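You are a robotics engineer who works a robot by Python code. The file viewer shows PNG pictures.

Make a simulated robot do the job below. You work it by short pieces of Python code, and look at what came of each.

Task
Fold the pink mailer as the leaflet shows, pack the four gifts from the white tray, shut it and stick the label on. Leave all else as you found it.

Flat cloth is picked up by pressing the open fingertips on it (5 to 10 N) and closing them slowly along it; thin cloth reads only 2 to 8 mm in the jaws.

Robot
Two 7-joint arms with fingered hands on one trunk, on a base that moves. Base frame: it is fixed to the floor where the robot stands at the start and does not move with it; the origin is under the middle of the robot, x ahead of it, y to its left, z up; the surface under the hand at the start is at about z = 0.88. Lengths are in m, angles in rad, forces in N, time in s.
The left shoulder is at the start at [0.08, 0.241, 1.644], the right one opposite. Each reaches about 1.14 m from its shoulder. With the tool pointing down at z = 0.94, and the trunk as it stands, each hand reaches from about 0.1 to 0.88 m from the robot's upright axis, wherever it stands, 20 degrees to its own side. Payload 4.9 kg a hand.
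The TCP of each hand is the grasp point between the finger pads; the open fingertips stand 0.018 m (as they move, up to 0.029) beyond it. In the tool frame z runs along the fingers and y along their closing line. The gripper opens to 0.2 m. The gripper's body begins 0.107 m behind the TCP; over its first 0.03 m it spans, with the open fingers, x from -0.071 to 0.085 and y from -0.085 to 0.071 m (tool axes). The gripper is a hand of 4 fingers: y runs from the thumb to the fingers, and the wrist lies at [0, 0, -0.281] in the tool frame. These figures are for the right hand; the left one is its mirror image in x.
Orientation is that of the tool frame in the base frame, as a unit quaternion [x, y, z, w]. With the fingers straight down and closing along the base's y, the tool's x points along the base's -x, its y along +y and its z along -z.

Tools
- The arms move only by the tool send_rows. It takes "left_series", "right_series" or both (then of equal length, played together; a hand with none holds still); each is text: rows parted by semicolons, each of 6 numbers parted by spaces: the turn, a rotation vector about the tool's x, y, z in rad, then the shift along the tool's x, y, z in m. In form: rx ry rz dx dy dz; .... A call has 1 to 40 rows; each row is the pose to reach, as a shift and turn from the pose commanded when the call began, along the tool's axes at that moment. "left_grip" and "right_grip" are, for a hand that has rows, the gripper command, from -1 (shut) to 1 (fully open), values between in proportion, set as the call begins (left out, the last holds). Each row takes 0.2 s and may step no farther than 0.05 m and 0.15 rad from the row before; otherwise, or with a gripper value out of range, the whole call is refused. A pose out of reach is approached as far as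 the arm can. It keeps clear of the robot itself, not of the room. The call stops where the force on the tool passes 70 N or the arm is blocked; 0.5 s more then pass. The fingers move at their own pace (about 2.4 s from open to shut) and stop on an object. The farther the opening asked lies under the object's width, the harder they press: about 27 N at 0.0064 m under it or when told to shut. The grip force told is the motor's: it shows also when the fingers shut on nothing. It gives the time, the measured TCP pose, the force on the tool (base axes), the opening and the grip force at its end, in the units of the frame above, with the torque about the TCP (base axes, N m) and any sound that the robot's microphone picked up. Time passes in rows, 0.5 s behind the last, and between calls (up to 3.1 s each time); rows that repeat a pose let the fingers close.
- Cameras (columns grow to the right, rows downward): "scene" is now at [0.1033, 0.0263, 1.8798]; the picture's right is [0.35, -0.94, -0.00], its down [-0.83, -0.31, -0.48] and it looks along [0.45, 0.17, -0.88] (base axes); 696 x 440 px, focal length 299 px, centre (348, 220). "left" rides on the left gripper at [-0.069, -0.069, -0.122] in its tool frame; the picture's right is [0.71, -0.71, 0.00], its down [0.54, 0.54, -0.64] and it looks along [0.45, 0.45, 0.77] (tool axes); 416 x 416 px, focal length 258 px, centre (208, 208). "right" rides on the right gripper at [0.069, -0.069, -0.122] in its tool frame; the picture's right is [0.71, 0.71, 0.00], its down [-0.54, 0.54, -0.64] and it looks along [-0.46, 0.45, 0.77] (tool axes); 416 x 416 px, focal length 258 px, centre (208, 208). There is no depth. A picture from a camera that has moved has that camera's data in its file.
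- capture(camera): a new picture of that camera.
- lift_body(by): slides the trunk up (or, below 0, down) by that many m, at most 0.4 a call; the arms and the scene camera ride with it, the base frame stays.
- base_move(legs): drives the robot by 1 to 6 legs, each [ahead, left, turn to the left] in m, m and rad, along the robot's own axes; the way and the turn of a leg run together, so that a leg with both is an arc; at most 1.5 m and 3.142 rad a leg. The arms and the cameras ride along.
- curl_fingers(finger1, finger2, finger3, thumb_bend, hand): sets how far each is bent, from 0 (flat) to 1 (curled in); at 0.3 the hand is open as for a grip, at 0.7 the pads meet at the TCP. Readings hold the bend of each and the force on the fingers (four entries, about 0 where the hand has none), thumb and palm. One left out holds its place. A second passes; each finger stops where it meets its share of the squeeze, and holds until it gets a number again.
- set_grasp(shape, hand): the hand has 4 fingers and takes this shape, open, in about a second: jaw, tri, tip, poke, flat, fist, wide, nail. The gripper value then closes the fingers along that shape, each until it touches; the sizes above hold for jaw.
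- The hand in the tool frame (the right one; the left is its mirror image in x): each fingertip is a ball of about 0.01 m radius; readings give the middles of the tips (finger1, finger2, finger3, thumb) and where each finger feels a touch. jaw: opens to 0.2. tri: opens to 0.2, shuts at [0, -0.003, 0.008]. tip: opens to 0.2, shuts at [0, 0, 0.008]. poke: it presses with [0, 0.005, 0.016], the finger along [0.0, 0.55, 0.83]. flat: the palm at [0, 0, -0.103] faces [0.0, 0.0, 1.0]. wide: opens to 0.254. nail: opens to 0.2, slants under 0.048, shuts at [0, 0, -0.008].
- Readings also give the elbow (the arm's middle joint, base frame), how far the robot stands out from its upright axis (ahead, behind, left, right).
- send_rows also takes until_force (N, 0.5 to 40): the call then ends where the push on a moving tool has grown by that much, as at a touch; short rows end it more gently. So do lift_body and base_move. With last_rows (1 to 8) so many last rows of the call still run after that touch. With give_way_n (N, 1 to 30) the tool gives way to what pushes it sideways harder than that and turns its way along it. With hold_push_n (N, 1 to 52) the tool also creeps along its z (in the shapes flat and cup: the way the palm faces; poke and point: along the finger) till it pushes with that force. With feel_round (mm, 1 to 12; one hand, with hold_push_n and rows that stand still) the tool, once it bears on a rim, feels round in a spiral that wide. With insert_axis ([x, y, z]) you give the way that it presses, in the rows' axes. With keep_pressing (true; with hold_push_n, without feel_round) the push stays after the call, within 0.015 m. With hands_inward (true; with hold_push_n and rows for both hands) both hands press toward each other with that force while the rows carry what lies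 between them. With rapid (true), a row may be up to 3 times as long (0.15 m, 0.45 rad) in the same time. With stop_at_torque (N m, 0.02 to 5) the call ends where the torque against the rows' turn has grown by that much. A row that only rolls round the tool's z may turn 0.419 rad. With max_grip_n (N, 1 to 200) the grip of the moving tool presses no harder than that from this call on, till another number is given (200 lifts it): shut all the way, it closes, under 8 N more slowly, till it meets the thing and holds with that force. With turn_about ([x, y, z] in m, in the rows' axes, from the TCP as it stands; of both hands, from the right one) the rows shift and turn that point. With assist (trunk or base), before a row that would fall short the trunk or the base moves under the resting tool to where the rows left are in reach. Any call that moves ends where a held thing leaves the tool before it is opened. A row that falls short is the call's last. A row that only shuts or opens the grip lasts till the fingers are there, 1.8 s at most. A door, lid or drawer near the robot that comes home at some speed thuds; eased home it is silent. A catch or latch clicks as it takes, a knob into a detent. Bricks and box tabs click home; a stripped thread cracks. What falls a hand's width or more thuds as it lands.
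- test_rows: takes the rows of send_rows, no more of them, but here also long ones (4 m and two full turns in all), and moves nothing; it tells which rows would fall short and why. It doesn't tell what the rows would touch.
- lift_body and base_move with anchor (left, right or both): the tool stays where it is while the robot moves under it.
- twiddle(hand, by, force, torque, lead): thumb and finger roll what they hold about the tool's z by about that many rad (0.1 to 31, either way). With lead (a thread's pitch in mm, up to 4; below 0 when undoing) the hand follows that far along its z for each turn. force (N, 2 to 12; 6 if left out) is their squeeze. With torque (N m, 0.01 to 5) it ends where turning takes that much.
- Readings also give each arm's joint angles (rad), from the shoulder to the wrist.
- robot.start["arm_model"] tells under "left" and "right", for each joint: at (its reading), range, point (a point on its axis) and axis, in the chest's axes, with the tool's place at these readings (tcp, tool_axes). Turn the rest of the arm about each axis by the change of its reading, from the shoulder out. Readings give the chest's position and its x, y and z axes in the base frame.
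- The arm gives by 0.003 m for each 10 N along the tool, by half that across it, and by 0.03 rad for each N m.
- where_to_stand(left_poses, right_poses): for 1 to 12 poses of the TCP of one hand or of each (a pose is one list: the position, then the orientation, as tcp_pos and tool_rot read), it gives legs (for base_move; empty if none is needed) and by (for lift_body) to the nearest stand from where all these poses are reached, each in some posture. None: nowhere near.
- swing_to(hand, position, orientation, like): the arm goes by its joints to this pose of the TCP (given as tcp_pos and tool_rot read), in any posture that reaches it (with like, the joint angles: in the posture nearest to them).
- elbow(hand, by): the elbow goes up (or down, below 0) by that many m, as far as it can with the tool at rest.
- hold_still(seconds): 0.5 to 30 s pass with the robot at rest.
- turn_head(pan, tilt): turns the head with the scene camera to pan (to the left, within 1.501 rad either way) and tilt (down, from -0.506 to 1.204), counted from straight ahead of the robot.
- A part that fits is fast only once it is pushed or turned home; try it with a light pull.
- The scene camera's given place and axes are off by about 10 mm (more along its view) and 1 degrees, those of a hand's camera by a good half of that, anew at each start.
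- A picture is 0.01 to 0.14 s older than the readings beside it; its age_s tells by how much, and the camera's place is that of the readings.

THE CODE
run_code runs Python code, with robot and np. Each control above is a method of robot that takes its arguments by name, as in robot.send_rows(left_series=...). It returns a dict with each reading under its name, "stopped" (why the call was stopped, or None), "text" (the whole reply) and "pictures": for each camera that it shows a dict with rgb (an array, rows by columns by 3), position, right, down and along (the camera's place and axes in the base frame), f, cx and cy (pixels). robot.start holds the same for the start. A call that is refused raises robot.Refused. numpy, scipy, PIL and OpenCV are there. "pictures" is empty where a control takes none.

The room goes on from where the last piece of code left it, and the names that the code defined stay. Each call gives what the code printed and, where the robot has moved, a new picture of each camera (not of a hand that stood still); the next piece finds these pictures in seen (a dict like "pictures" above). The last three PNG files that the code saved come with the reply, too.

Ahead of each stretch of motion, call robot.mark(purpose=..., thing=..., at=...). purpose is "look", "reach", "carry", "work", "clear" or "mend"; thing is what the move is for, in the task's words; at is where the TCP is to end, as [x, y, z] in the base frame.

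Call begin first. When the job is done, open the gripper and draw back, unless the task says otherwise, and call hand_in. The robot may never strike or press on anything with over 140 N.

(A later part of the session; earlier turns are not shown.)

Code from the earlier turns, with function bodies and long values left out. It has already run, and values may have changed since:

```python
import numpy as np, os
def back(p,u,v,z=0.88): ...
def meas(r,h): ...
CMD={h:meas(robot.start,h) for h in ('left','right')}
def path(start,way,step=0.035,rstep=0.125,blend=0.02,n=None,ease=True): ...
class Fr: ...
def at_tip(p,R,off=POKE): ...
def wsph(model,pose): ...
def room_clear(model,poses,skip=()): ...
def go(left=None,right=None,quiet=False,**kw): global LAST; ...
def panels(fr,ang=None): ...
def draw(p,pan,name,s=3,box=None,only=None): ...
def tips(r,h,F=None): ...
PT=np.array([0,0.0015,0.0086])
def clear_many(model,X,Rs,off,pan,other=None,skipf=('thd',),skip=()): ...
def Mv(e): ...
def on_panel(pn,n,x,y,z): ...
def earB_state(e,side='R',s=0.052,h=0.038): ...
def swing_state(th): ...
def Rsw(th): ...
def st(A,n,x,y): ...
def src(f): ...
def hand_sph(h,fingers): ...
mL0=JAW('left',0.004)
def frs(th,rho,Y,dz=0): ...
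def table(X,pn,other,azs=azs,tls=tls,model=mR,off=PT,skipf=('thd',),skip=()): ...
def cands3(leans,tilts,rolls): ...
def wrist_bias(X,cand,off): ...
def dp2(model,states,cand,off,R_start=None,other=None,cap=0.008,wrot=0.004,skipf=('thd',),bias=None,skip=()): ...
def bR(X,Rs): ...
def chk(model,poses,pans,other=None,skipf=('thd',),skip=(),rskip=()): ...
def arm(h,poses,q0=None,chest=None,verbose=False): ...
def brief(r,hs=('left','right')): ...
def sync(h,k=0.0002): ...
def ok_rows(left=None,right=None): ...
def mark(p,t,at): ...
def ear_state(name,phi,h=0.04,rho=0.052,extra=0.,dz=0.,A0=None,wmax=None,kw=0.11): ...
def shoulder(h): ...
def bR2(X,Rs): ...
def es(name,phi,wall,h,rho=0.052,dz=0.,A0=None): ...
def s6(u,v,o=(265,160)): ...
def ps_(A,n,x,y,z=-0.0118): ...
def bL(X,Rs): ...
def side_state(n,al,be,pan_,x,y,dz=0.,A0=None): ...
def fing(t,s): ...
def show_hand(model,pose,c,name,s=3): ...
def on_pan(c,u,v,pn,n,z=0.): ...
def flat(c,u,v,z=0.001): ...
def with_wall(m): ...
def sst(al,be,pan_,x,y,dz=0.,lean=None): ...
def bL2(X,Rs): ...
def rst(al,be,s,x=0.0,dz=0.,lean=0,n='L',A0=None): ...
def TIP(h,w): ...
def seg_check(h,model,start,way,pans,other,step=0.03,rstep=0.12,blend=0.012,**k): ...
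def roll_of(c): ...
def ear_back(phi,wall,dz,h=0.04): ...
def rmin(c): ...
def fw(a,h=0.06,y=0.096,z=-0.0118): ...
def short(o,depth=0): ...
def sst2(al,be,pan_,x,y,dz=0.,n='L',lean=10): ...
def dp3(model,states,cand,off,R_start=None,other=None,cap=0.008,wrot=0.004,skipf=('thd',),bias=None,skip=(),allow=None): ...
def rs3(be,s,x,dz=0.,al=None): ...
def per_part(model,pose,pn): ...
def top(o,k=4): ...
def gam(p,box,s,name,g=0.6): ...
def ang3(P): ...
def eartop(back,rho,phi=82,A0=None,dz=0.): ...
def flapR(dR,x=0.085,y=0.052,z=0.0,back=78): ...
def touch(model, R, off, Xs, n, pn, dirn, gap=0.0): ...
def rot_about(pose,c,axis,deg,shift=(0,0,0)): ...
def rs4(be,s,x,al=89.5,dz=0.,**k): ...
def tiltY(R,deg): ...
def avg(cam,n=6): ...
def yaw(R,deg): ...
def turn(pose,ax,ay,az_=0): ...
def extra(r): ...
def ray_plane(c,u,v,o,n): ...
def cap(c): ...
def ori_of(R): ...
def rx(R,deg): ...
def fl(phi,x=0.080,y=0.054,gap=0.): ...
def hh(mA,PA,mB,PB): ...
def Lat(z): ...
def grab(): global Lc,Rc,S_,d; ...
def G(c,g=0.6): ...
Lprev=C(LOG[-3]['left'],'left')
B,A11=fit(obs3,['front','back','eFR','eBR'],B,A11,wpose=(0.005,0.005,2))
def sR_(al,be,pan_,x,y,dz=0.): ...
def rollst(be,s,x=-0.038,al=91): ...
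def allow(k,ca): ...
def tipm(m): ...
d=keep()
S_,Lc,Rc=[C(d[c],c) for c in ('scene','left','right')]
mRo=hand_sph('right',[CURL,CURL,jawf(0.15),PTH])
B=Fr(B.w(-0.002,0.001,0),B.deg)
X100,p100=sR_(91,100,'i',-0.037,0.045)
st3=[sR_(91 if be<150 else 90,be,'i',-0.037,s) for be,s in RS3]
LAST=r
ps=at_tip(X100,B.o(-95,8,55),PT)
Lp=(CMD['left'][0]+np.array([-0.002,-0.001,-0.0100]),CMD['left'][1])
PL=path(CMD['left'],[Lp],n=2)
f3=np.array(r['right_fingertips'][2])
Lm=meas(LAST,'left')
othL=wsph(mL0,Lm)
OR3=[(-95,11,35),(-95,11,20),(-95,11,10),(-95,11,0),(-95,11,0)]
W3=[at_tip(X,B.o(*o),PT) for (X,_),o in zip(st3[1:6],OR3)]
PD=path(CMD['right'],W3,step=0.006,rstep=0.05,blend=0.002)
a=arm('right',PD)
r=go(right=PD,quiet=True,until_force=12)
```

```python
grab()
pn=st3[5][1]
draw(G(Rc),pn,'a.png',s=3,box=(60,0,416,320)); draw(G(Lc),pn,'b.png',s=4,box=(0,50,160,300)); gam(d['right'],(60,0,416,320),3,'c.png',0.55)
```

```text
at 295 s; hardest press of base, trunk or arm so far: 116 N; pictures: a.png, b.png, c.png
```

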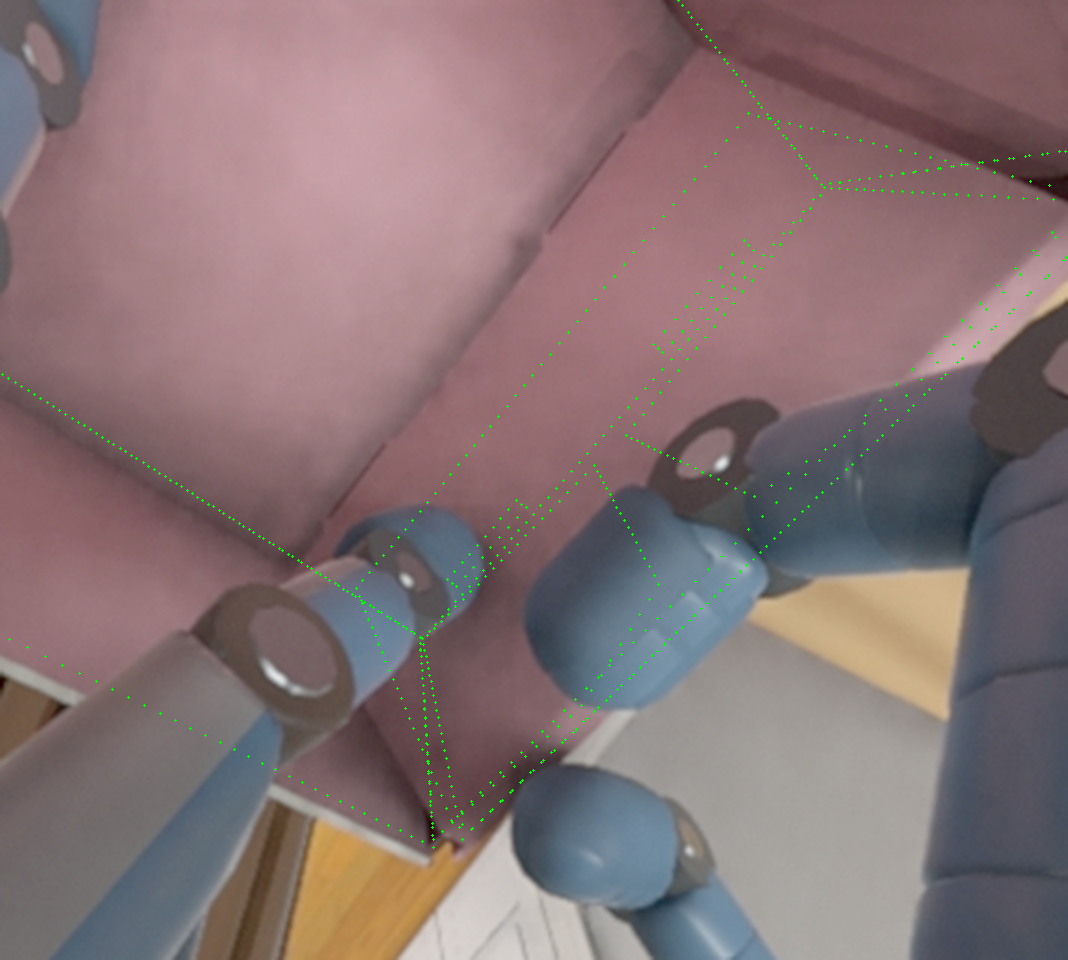

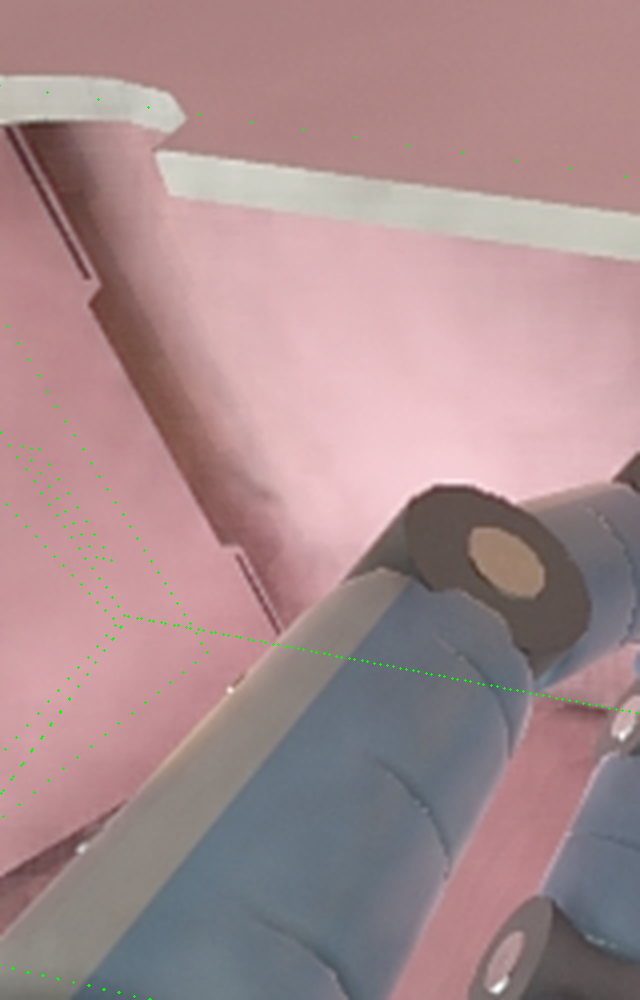

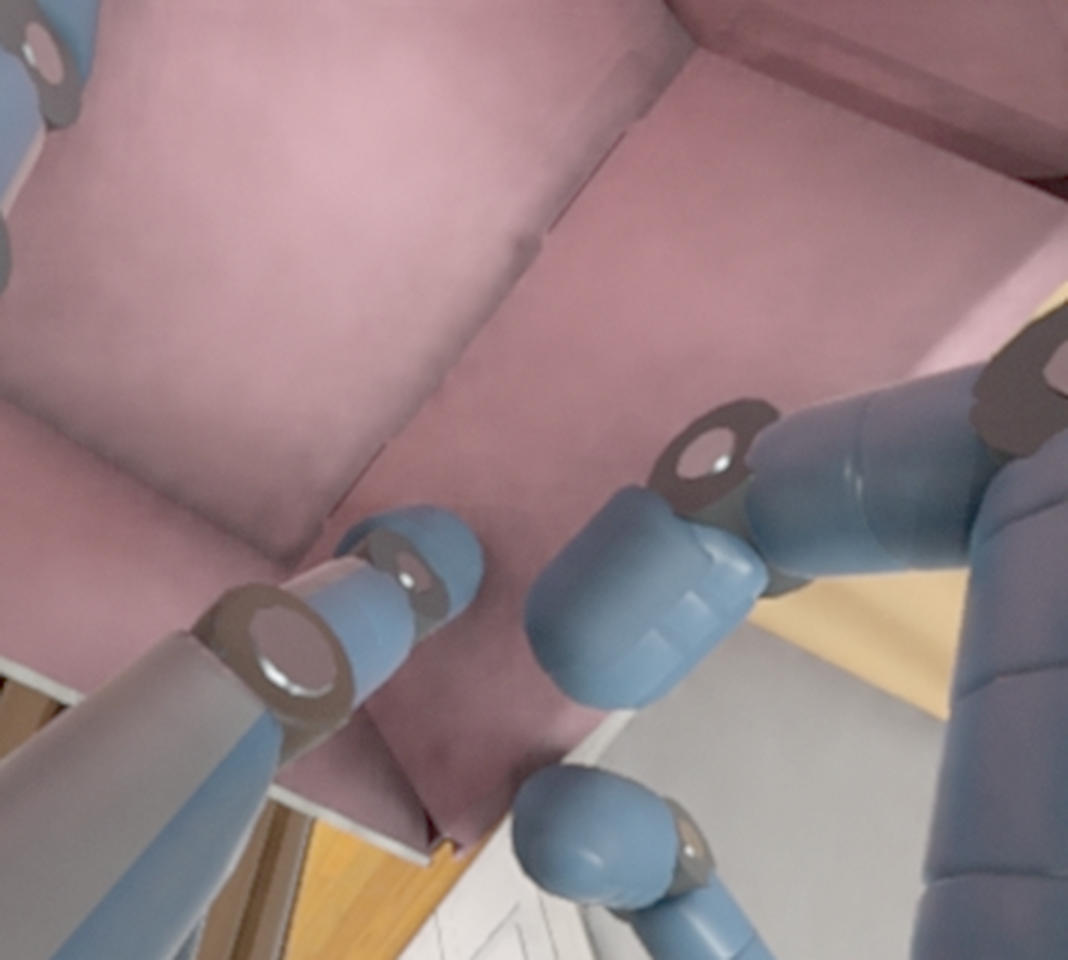

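```python
pn180=st3[-1][1]
W4=[at_tip(B.w(-0.037,-0.094,0.0475),B.o(-94,14,0),PT),at_tip(B.w(-0.037,-0.103,0.045),B.o(-93,18,0),PT),at_tip(B.w(-0.037,-0.114,0.044),B.o(-92,20,0),PT)]
for w_ in W4: print(top(per_part(mRo,w_,pn180),6),chk(mRo,[w_],pn180,othL)['other'])
PD=path(CMD['right'],W4,step=0.003,rstep=0.03,blend=0.002,ease=False); a=arm('right',PD); print(len(PD),a)
assert a['margin'][0]>0.3 and ok_rows(right=PD)
r=go(right=PD,quiet=True,until_force=11); brief(r); print(r['right_fingertips']); print(tips(r,'right',B).round(4))
```

```text
[(('sR', 'f2'), 0.0006), (('rR', 'f2'), 0.0006), (('eFR', 'f2'), 0.0041), (('iR', 'f2'), 0.0047), (('rR', 'f1'), 0.0085), (('iR', 'f1'), 0.0085)] 0.021
[(('rR', 'f1'), 0.0048), (('iR', 'f1'), 0.0048), (('sR', 'f2'), 0.0056), (('rR', 'f2'), 0.0056), (('sR', 'f1'), 0.0079), (('eFR', 'f2'), 0.0082)] 0.028
[(('iR', 'thm'), 0.001), (('rR', 'f1'), 0.004), (('sR', 'f1'), 0.0043), (('iR', 'f1'), 0.0043), (('eFR', 'thm'), 0.006), (('sR', 'thm'), 0.007)] 0.037
9 {'margin': (0.53, 7, 6), 'err': np.float64(0.0), 'wall': np.float64(0.339), 'furn': np.float64(0.254), 'q': array([-0.71, -0.13, -0.04,  1.61, -0.27, -1.25,  2.47])}
t 297.2 stopped None
  left [0.5092, 0.1773, 0.9025] F [-3.8, -1.5, 22.2] ff [0.0, 0.0, 17.5, 0.0, 20.5, 0.0] w 0.0008 q [-0.141, -0.12, 0.101, 1.548, 0.211, -1.285, -0.773] elb [0.0675, 0.2471, 1.2735]
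  right [0.457, 0.0287, 0.9359] F [0.9, 7.6, 7.8] ff [0.0, 0.1, 0.0, 0.0, 10.4, 0.1] w 0.0454 q [-0.712, -0.133, -0.052, 1.62, -0.272, -1.243, 2.478] elb [0.0638, -0.2474, 1.2769]
[[0.0331, -0.0002, -0.0386], [0.0001, 0.0357, -0.0377], [-0.0804, -0.0002, 0.0078], [0.0012, -0.0073, 0.0118]]
[[-0.0224 -0.1084  0.1023]
 [-0.0539 -0.1433  0.0892]
 [-0.1126 -0.1045  0.0193]
 [-0.0346 -0.0998  0.0441]]
at 297 s; hardest press of base, trunk or arm so far: 116 N; pictures: scene, right, left
```

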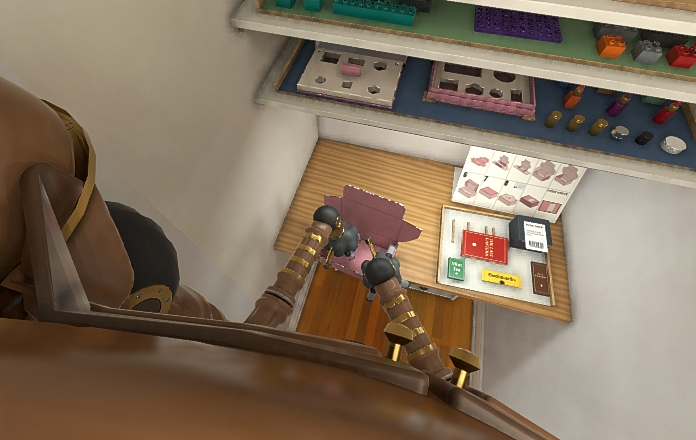

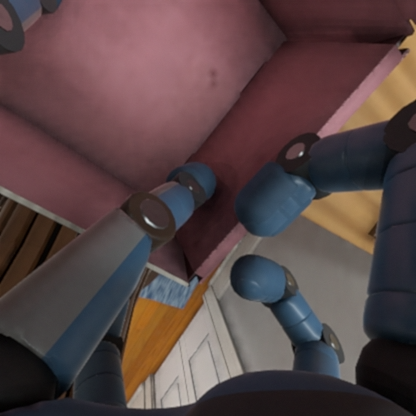

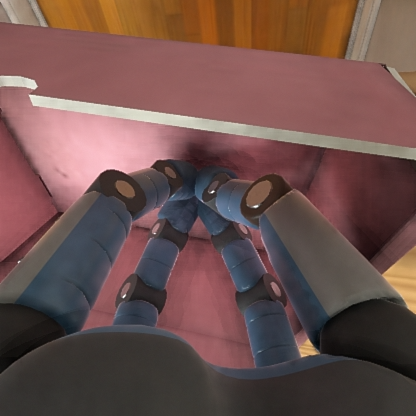

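```python
grab()
pn=pn180
draw(G(Rc),pn,'a.png',s=3,box=(60,0,416,320)); gam(d['left'],(0,70,140,290),5,'b.png',0.6); gam(d['right'],(60,0,416,320),3,'c.png',0.55)
```

```text
at 297 s; hardest press of base, trunk or arm so far: 116 N; pictures: a.png, b.png, c.png
```

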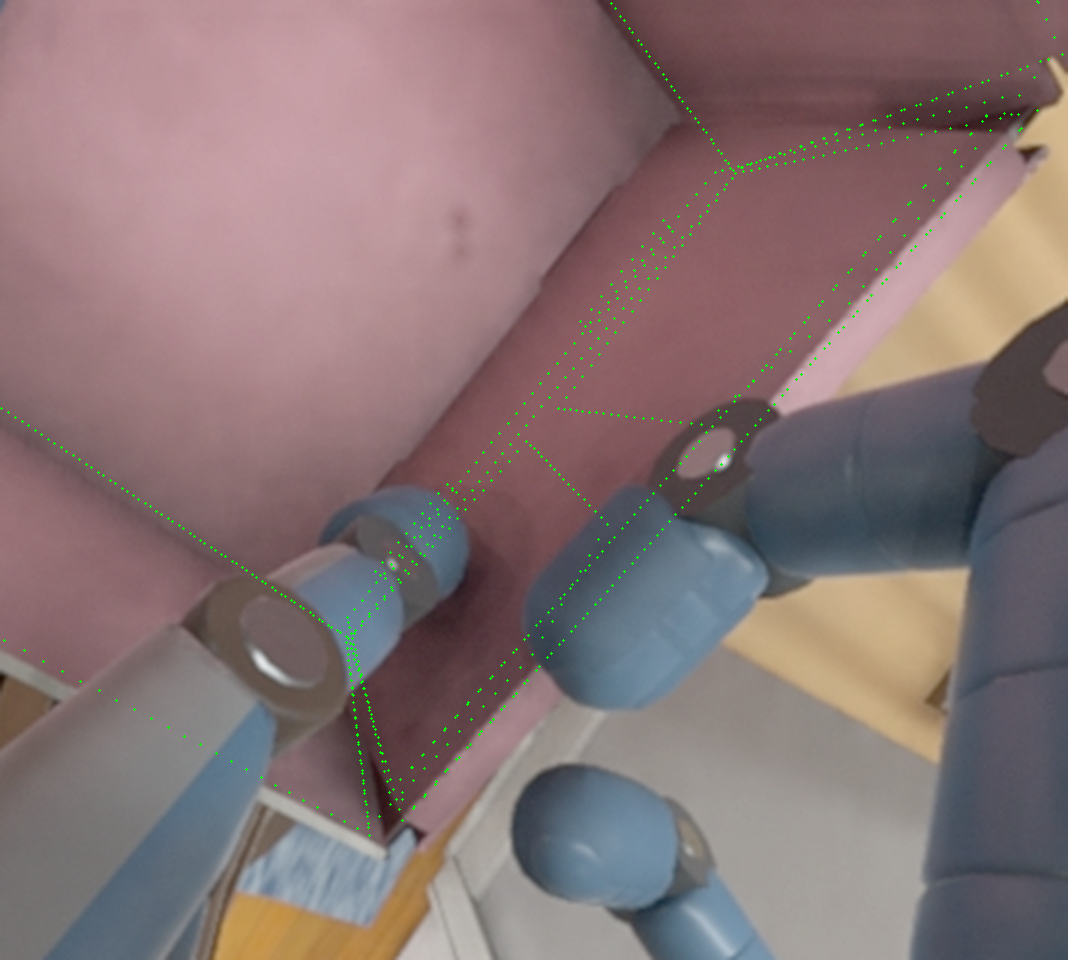

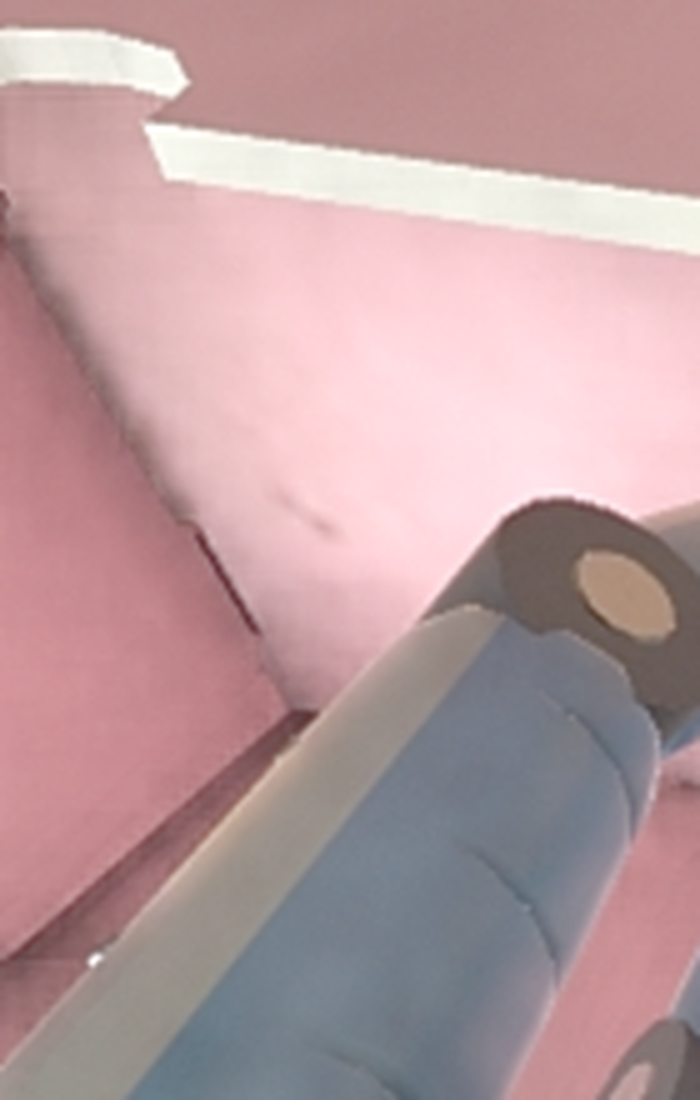

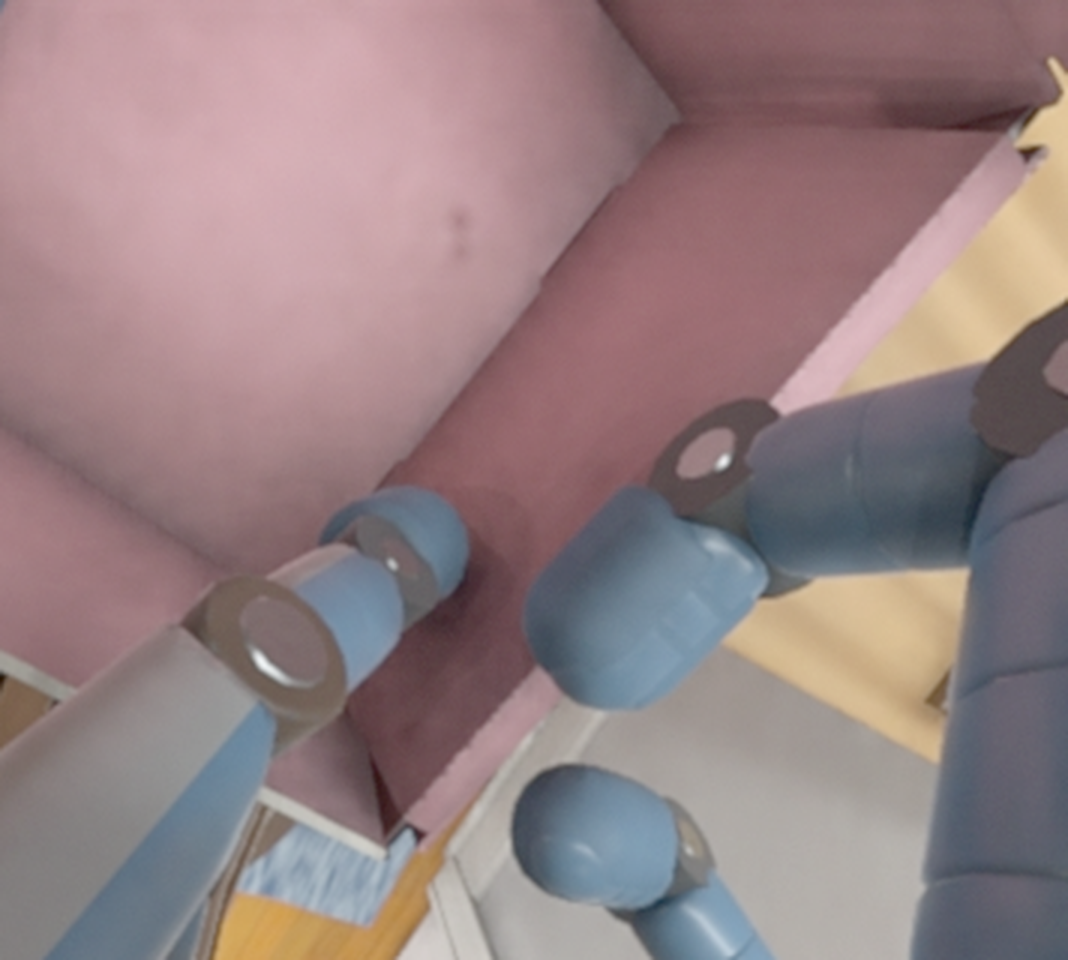

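```python
def bp(c,u,v,z,o=(60,0),s=3): return B.b(back(c,o[0]+u/s,o[1]+v/s,B.c[2]+z)).round(4)
print([bp(Rc,*q,0.003) for q in ((680,122),(540,285),(400,465))],[bp(Rc,*q,0.082) for q in ((1015,140),(785,405),(410,820),(385,852))])
Lp=(CMD['left'][0]+np.array([0,0,-0.004]),CMD['left'][1])
pe=(CMD['right'][0]+B.R@np.array([0,-0.013,0.003]),CMD['right'][1])
PD=path(CMD['right'],[pe],n=5,ease=False); PL=path(CMD['left'],[Lp],n=2)
r=go(PL,PD,quiet=True); brief(r); print(r['right_fingertips']); print(tips(r,'right',B).round(4))
if not r['stopped']: CMD['left']=Lp; CMD['right']=pe
```

```text
[array([ 0.0709, -0.0979,  0.003 ]), array([ 0.0242, -0.0962,  0.003 ]), array([-0.0297, -0.0972,  0.003 ])] [array([ 0.0692, -0.1167,  0.082 ]), array([ 0.0205, -0.1177,  0.082 ]), array([-0.0738, -0.1173,  0.082 ]), array([-0.0817, -0.1179,  0.082 ])]
t 298.5 stopped stopped in row 5 (left hand): the held thing left the tool; the commanded pose is now the measured one
  left [0.513, 0.1751, 0.9062] F [-0.6, -2.6, 8.1] ff [0.1, 0.1, 0.0, 0.0, 12.6, 0.0] w 0.0012 q [-0.143, -0.12, 0.099, 1.559, 0.209, -1.292, -0.77] elb [0.0675, 0.2471, 1.2735]
  right [0.4577, 0.0239, 0.9389] F [-1.1, 6.1, 0.7] ff [0.1, 0.0, 0.0, 0.0, 5.6, 0.0] w 0.0454 q [-0.707, -0.148, -0.049, 1.641, -0.267, -1.241, 2.464] elb [0.0603, -0.2586, 1.273]
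[[0.0331, -0.0002, -0.0386], [0.0001, 0.0357, -0.0377], [-0.0804, -0.0002, 0.0078], [-0.0003, -0.0054, 0.011]]
[[-0.0213 -0.1134  0.1052]
 [-0.0528 -0.1483  0.0921]
 [-0.1117 -0.1091  0.0225]
 [-0.0353 -0.1064  0.0473]]
at 299 s; hardest press of base, trunk or arm so far: 116 N; pictures: scene, right, left
```

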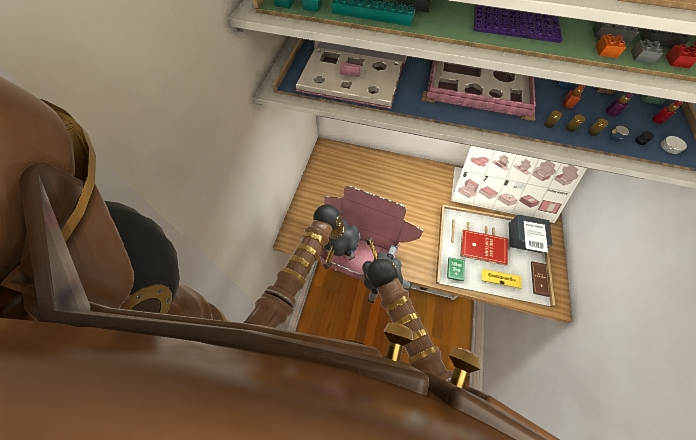

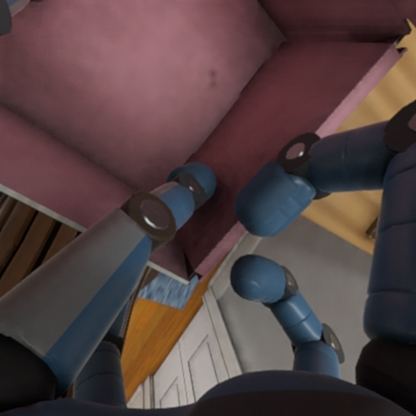

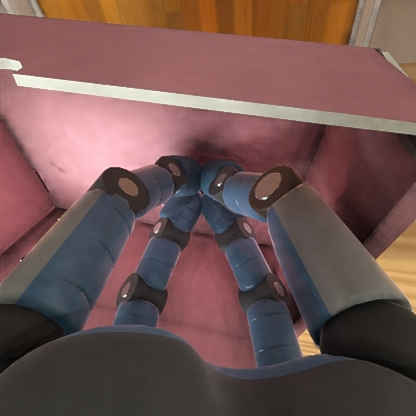

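```python
grab(); sync('left'); sync('right')
gam(d['right'],(60,0,416,320),3,'c.png',0.55)
B=Fr(B.w(0,-0.005,0),B.deg); pn180=panels(B,dict(A11,sR=88,iR=170,eFR=90,eBR=90))
draw(G(Rc),pn180,'a.png',s=3,box=(60,0,416,320)); draw(G(Lc),pn180,'b.png',s=2)
ft=np.array(LAST['left_fingertips']); print(ft,tips(LAST,'left',B).round(4),ori_of(meas(LAST,'left')[1]))
th=tips(LAST,'left')[3]; othR=wsph(mRo,meas(LAST,'right'))
out=[]
for a_ in range(-70,-10,10):
  for t in (14,18,22,26):
    for l in (-60,-45,-30,-15,0):
        R=B.o(a_,t,l); ps=at_tip(th,R,ft[3]); hgt=((ft-ft[3])@R.T)[:3,2].min()
        c=chk(mL0,[ps],pn180,othR,skip=('base',),rskip=('table',))
        out.append((round(hgt,4),(a_,t,l),c['pan'][:3],c['other']))
for o in sorted([o for o in out if o[2][0]>0.004 and o[3]>0.02],reverse=True)[:12]: print(o)
```

```text
[[-0.0113  0.0004  0.0099]
 [ 0.0005  0.0129  0.0095]
 [ 0.0123  0.0015  0.0088]
 [ 0.     -0.0102  0.0088]] [[0.002  0.0366 0.0158]
 [0.0189 0.0376 0.0187]
 [0.0182 0.0538 0.0162]
 [0.0014 0.052  0.014 ]] (np.float64(-41.0), np.float64(13.8), np.float64(-50.9))
(np.float64(0.0022), (-40, 22, -30), (0.006, 'rL', 'f3p'), 0.04)
(np.float64(0.0017), (-30, 22, -15), (0.0076, 'iL', 'f3p'), 0.031)
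(np.float64(0.0017), (-40, 14, -45), (0.0069, 'rL', 'f3p'), 0.035)
(np.float64(0.0016), (-40, 18, -30), (0.0086, 'rL', 'f3p'), 0.033)
(np.float64(0.0015), (-30, 14, -30), (0.0052, 'rL', 'f3p'), 0.028)
(np.float64(0.0013), (-20, 22, 0), (0.0075, 'front', 'thp'), 0.022)
(np.float64(0.0012), (-20, 14, -15), (0.0052, 'iL', 'f3p'), 0.022)
(np.float64(0.0012), (-30, 18, -15), (0.009, 'iL', 'f3p'), 0.027)
(np.float64(0.0012), (-50, 14, -45), (0.0062, 'iL', 'thp'), 0.032)
(np.float64(0.0011), (-40, 26, -15), (0.0062, 'front', 'thp'), 0.036)
(np.float64(0.001), (-40, 14, -30), (0.0112, 'iL', 'f3p'), 0.028)
(np.float64(0.0008), (-40, 22, -15), (0.0134, 'front', 'thp'), 0.029)
at 299 s; hardest press of base, trunk or arm so far: 116 N; pictures: c.png, a.png, b.png
```

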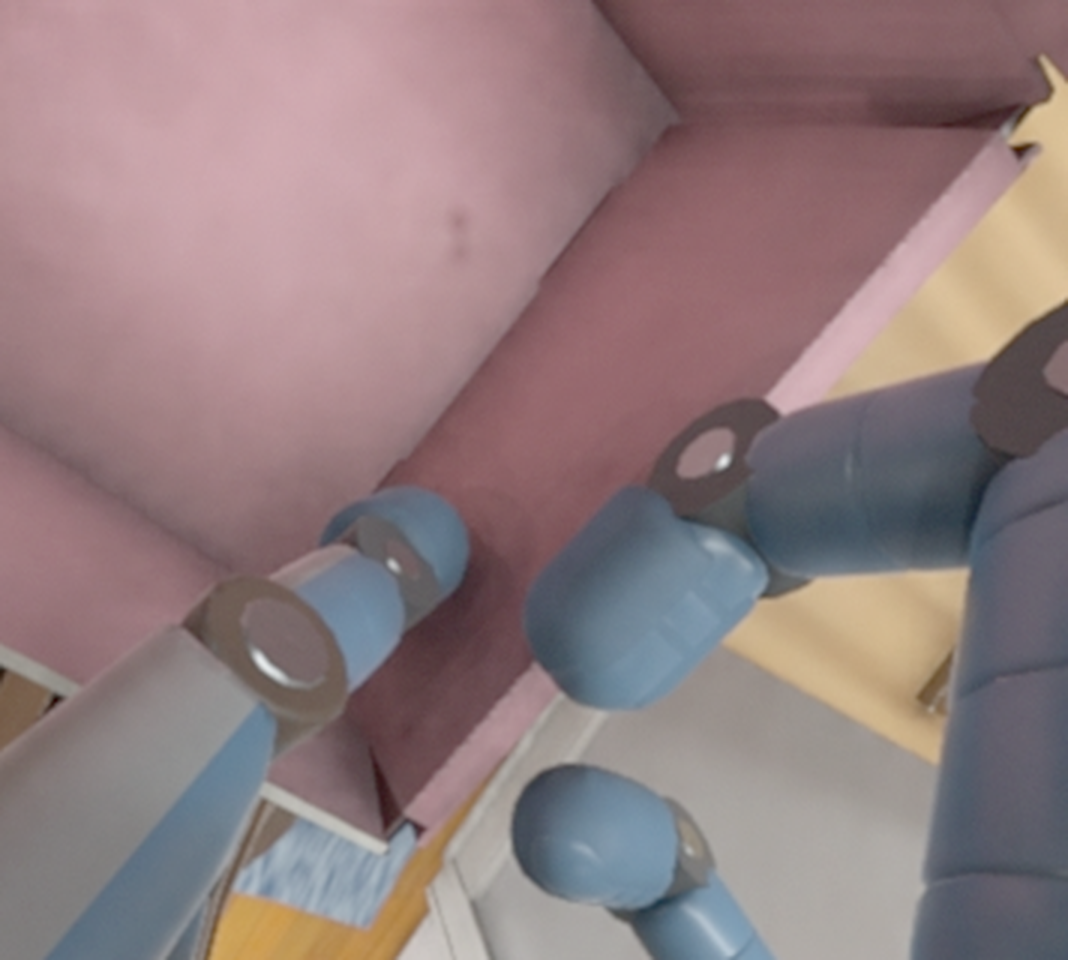

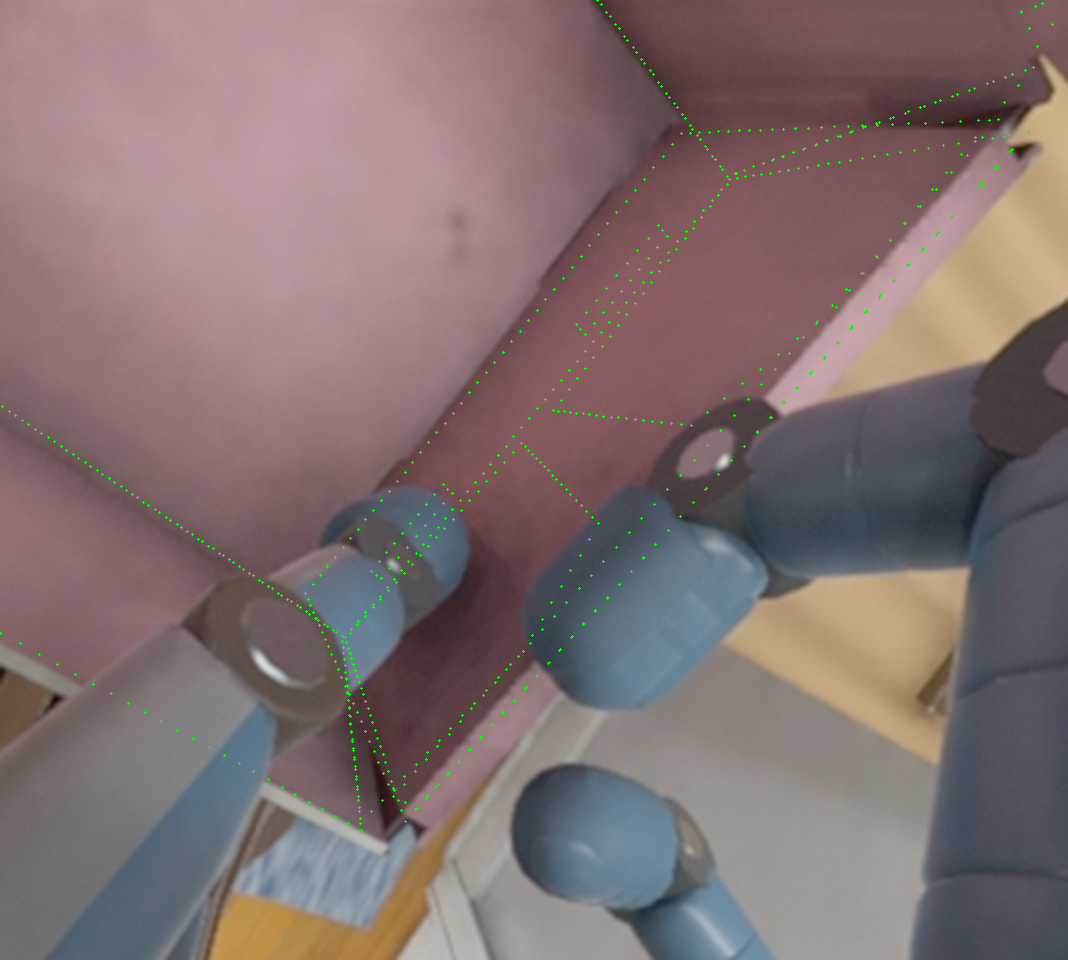

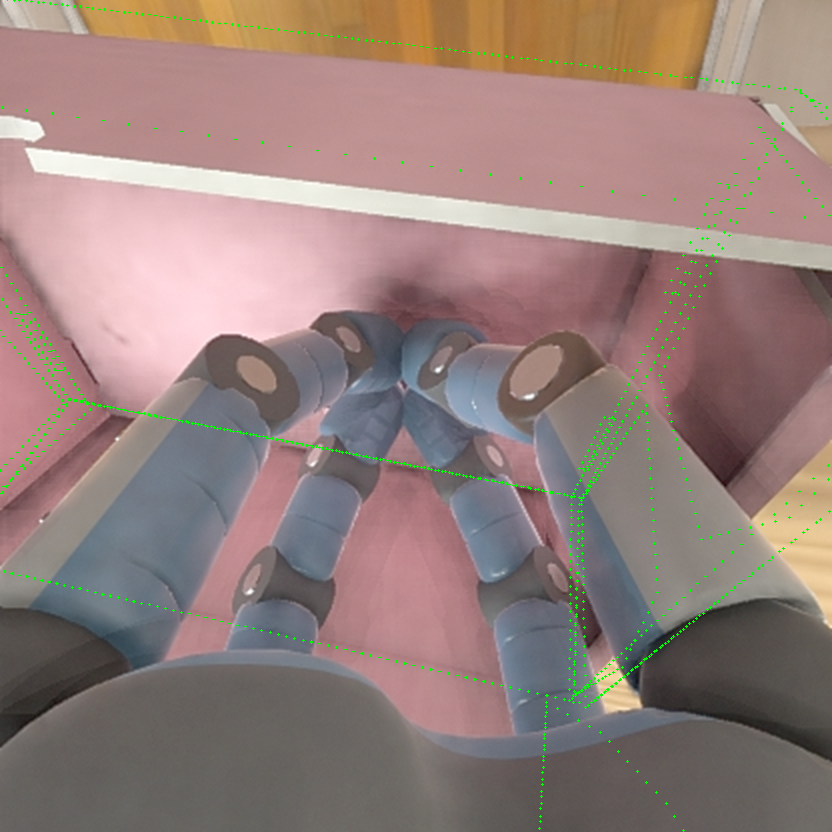

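```python
mark('work','mailer base (hold it down)',CMD['left'][0])
r=go(left=[CMD['left']]*3,quiet=True,hold_push_n=35,keep_pressing=True); brief(r); extra(r)
assert not r['stopped']
Xc=B.b(CMD['right'][0]+CMD['right'][1]@PT); print(Xc)
W5=[at_tip(B.w(-0.035,Xc[1]+0.001,0.037),B.o(-92,25,0),PT),at_tip(B.w(-0.035,Xc[1]-0.021,0.0385),B.o(-92,25,0),PT)]
for w_ in W5: print(top(per_part(mRo,w_,pn180),6),room_clear(mRo,[w_]))
PD=path(CMD['right'],W5,step=0.003,rstep=0.03,blend=0.002,ease=False); a=arm('right',PD); print(len(PD),a)
assert a['margin'][0]>0.3
mark('work','right inner wall (press out against the ears)',PD[-1][0])
r=go(right=PD,quiet=True,until_force=13); brief(r); print(r['right_fingertips']); print(tips(r,'right',B).round(4))
```

```text
t 299.6 stopped None
  left [0.5114, 0.1778, 0.9035] F [-8.1, 1.6, 34.2] ff [0.0, 0.1, 22.0, 0.0, 34.2, 0.0] w 0.0011 q [-0.143, -0.117, 0.098, 1.546, 0.201, -1.279, -0.764] elb [0.069, 0.2486, 1.2756]
  right [0.4549, 0.0253, 0.9377] F [1.9, 4.6, 1.0] ff [0.1, 0.0, 0.0, 0.0, 4.2, 0.0] w 0.0448 q [-0.705, -0.147, -0.049, 1.635, -0.269, -1.237, 2.464] elb [0.0581, -0.2566, 1.2755]
[]
[-0.03577277 -0.10952146  0.04935301]
[(('iR', 'f1'), 0.0002), (('rR', 'f1'), 0.0002), (('iR', 'thm'), 0.0039), (('sR', 'f1'), 0.0046), (('sR', 'f2'), 0.007), (('rR', 'f2'), 0.0071)] {'table': (0.031, 'thd', 0)}
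[(('eFR', 'thm'), -0.0105), (('iR', 'thm'), -0.0088), (('sR', 'thm'), -0.0075), (('rR', 'thm'), -0.0003), (('rR', 'f1'), 0.0041), (('sR', 'f1'), 0.0041)] {'table': (0.033, 'thd', 0)}
12 {'margin': (0.46, 7, 4), 'err': np.float64(0.0), 'wall': np.float64(0.352), 'furn': np.float64(0.275), 'q': array([-0.71, -0.18, -0.04,  1.62, -0.35, -1.15,  2.51])}
t 301.8 stopped stopped in row 8 (right hand): the force on the tool changed by as much as was asked; the commanded pose now lies on the row's line, as far along as the tool got
  left [0.5117, 0.1779, 0.9033] F [-9.4, 4.4, 36.8] ff [0.0, 0.0, 0.7, 0.0, 39.2, 0.0] w 0.0002 q [-0.145, -0.115, 0.096, 1.545, 0.197, -1.278, -0.764] elb [0.0693, 0.2493, 1.2744]
  right [0.4546, 0.0243, 0.9319] F [0.8, 4.9, 2.2] ff [0.0, 0.0, 0.1, 0.1, 5.6, 0.1] w 0.0448 q [-0.717, -0.168, -0.079, 1.616, -0.363, -1.162, 2.552] elb [0.0538, -0.2633, 1.2762]
[[0.0331, -0.0002, -0.0386], [0.0003, 0.0357, -0.0393], [-0.0804, -0.0002, 0.0078], [-0.0005, -0.0053, 0.0113]]
[[-0.0287 -0.1081  0.0996]
 [-0.0597 -0.1428  0.0854]
 [-0.1114 -0.1035  0.0093]
 [-0.0376 -0.1013  0.0403]]
at 302 s; hardest press of base, trunk or arm so far: 116 N; pictures: scene, right
```

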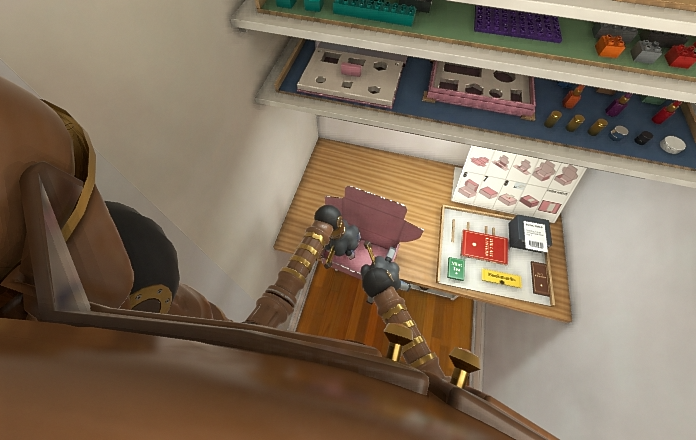

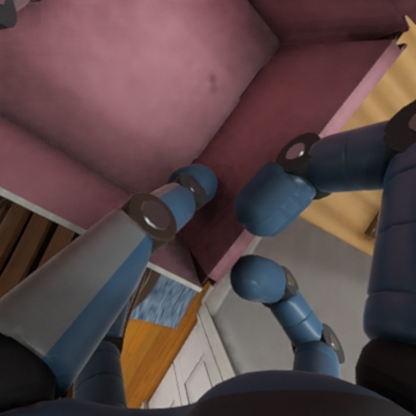

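```python
grab(); sync('right')
draw(G(Rc),pn180,'a.png',s=3,box=(60,0,416,320)); gam(d['right'],(60,0,416,320),3,'c.png',0.55)
print(ori_of(meas(LAST,'right')[1]), B.b(meas(LAST,'right')[0]+meas(LAST,'right')[1]@np.array([0.06,0,-0.026])))
```

```text
(np.float64(-92.0), np.float64(25.3), np.float64(1.1)) [ 0.00099301 -0.1091995   0.09970381]
at 302 s; hardest press of base, trunk or arm so far: 116 N; pictures: a.png, c.png
```

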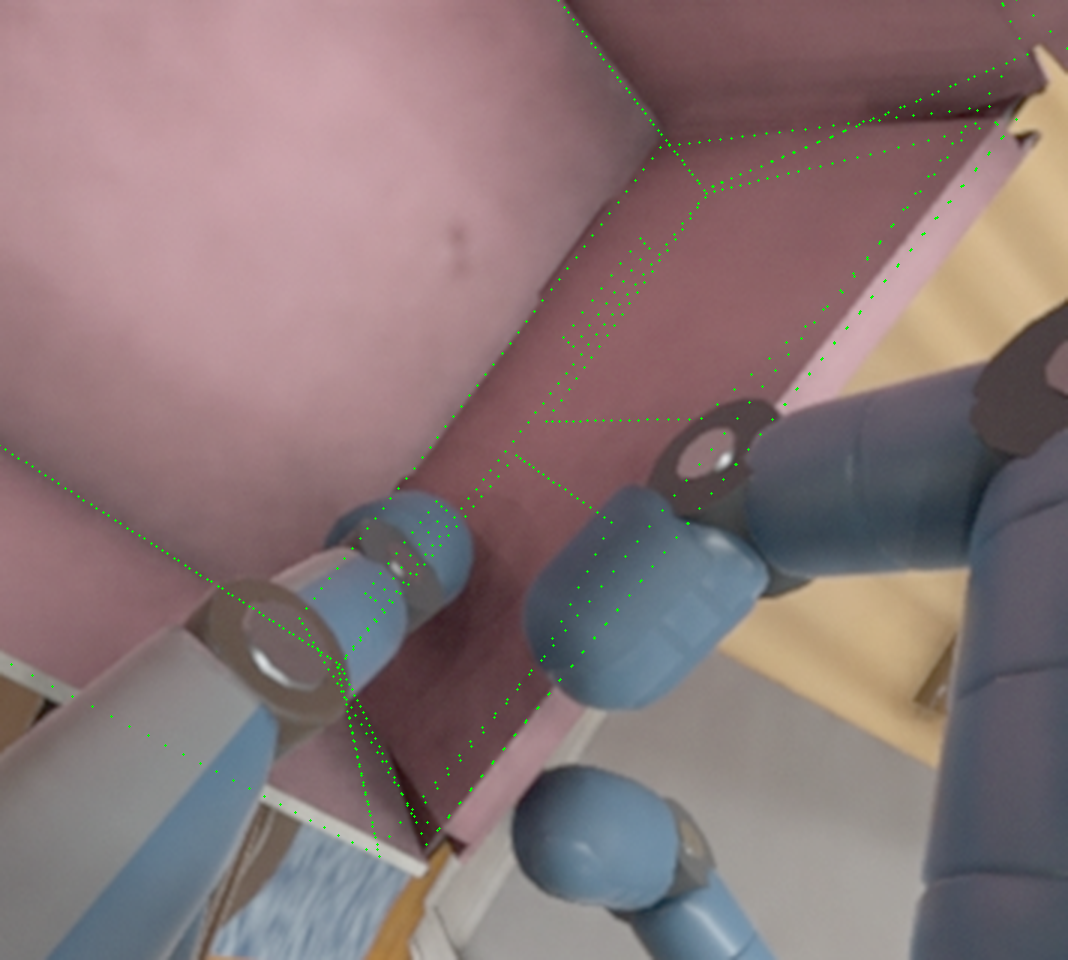

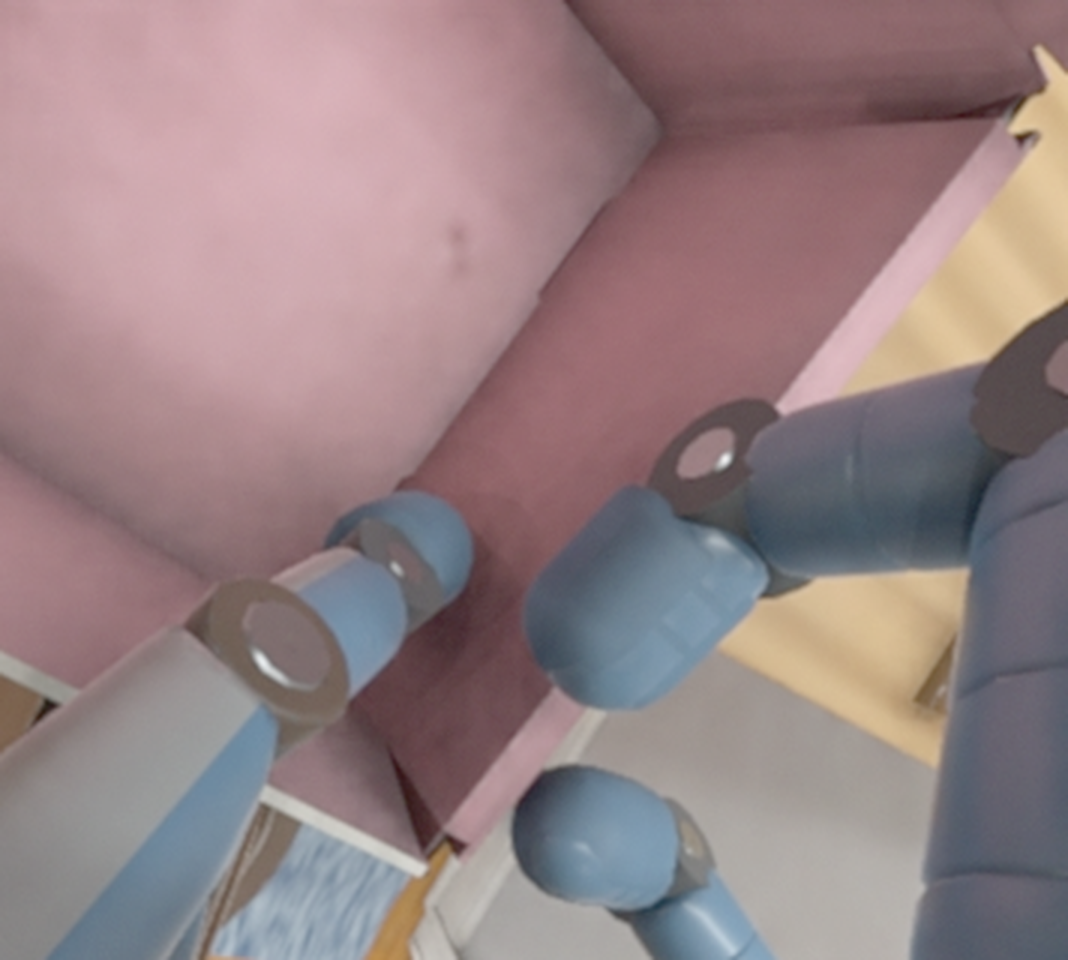

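```python
pe=(CMD['right'][0]+B.R@np.array([0,-0.018,0.013]),CMD['right'][1])
PD=path(CMD['right'],[pe],n=7,ease=False)
r=go(right=PD,quiet=True); brief(r); print(r['right_fingertips']); print(tips(r,'right',B).round(4))
if not r['stopped']: CMD['right']=pe
```

```text
t 303.7 stopped None
  left [0.5131, 0.1748, 0.9035] F [-6.6, -1.7, 32.3] ff [16.4, 0.0, 5.8, 0.1, 26.1, 0.0] w 0.0006 q [-0.145, -0.115, 0.094, 1.543, 0.199, -1.276, -0.763] elb [0.0722, 0.2438, 1.275]
  right [0.4546, 0.0104, 0.9433] F [1.7, 11.9, -3.6] ff [0.0, 0.0, 0.1, 0.1, 10.4, 0.0] w 0.05 q [-0.703, -0.201, -0.061, 1.676, -0.346, -1.175, 2.506] elb [0.0436, -0.27, 1.2806]
[[0.0331, -0.0002, -0.0386], [0.0003, 0.0357, -0.0393], [-0.0804, -0.0002, 0.0078], [-0.0006, -0.0148, 0.0149]]
[[-0.0278 -0.1221  0.111 ]
 [-0.0587 -0.1568  0.0967]
 [-0.1107 -0.1175  0.0208]
 [-0.0352 -0.1056  0.0487]]
at 304 s; hardest press of base, trunk or arm so far: 116 N; pictures: scene, right
```

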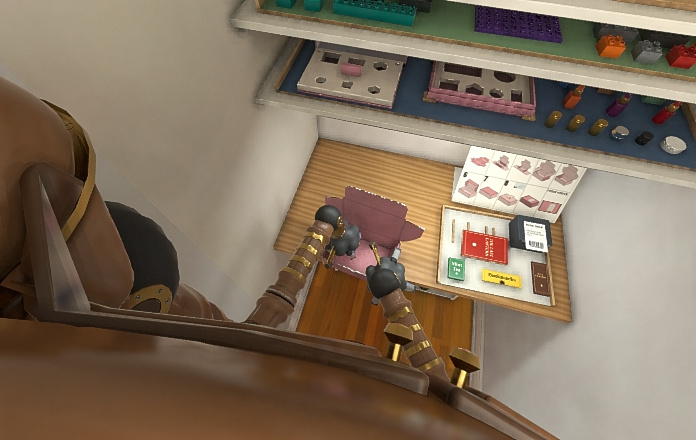

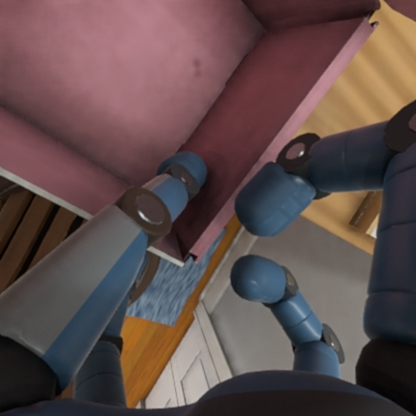

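```python
grab()
draw(G(Rc),pn180,'a.png',s=3,box=(60,0,416,320)); gam(d['right'],(60,0,416,320),3,'c.png',0.55)
lc=cap('left'); gam(lc,(0,70,140,290),5,'b.png',0.6)
print('spot in the early left picture',bp(Lprev,355,380,0.002,o=(0,0)), 'slots',bp(Lprev,196,223,0.002,o=(0,0)),bp(Lprev,245,371,0.002,o=(0,0)))
```

```text
spot in the early left picture [ 0.0245 -0.0607  0.002 ] slots [-0.0207 -0.1022  0.002 ] [ 0.0284 -0.1026  0.002 ]
at 304 s; hardest press of base, trunk or arm so far: 116 N; pictures: a.png, c.png, b.png
```

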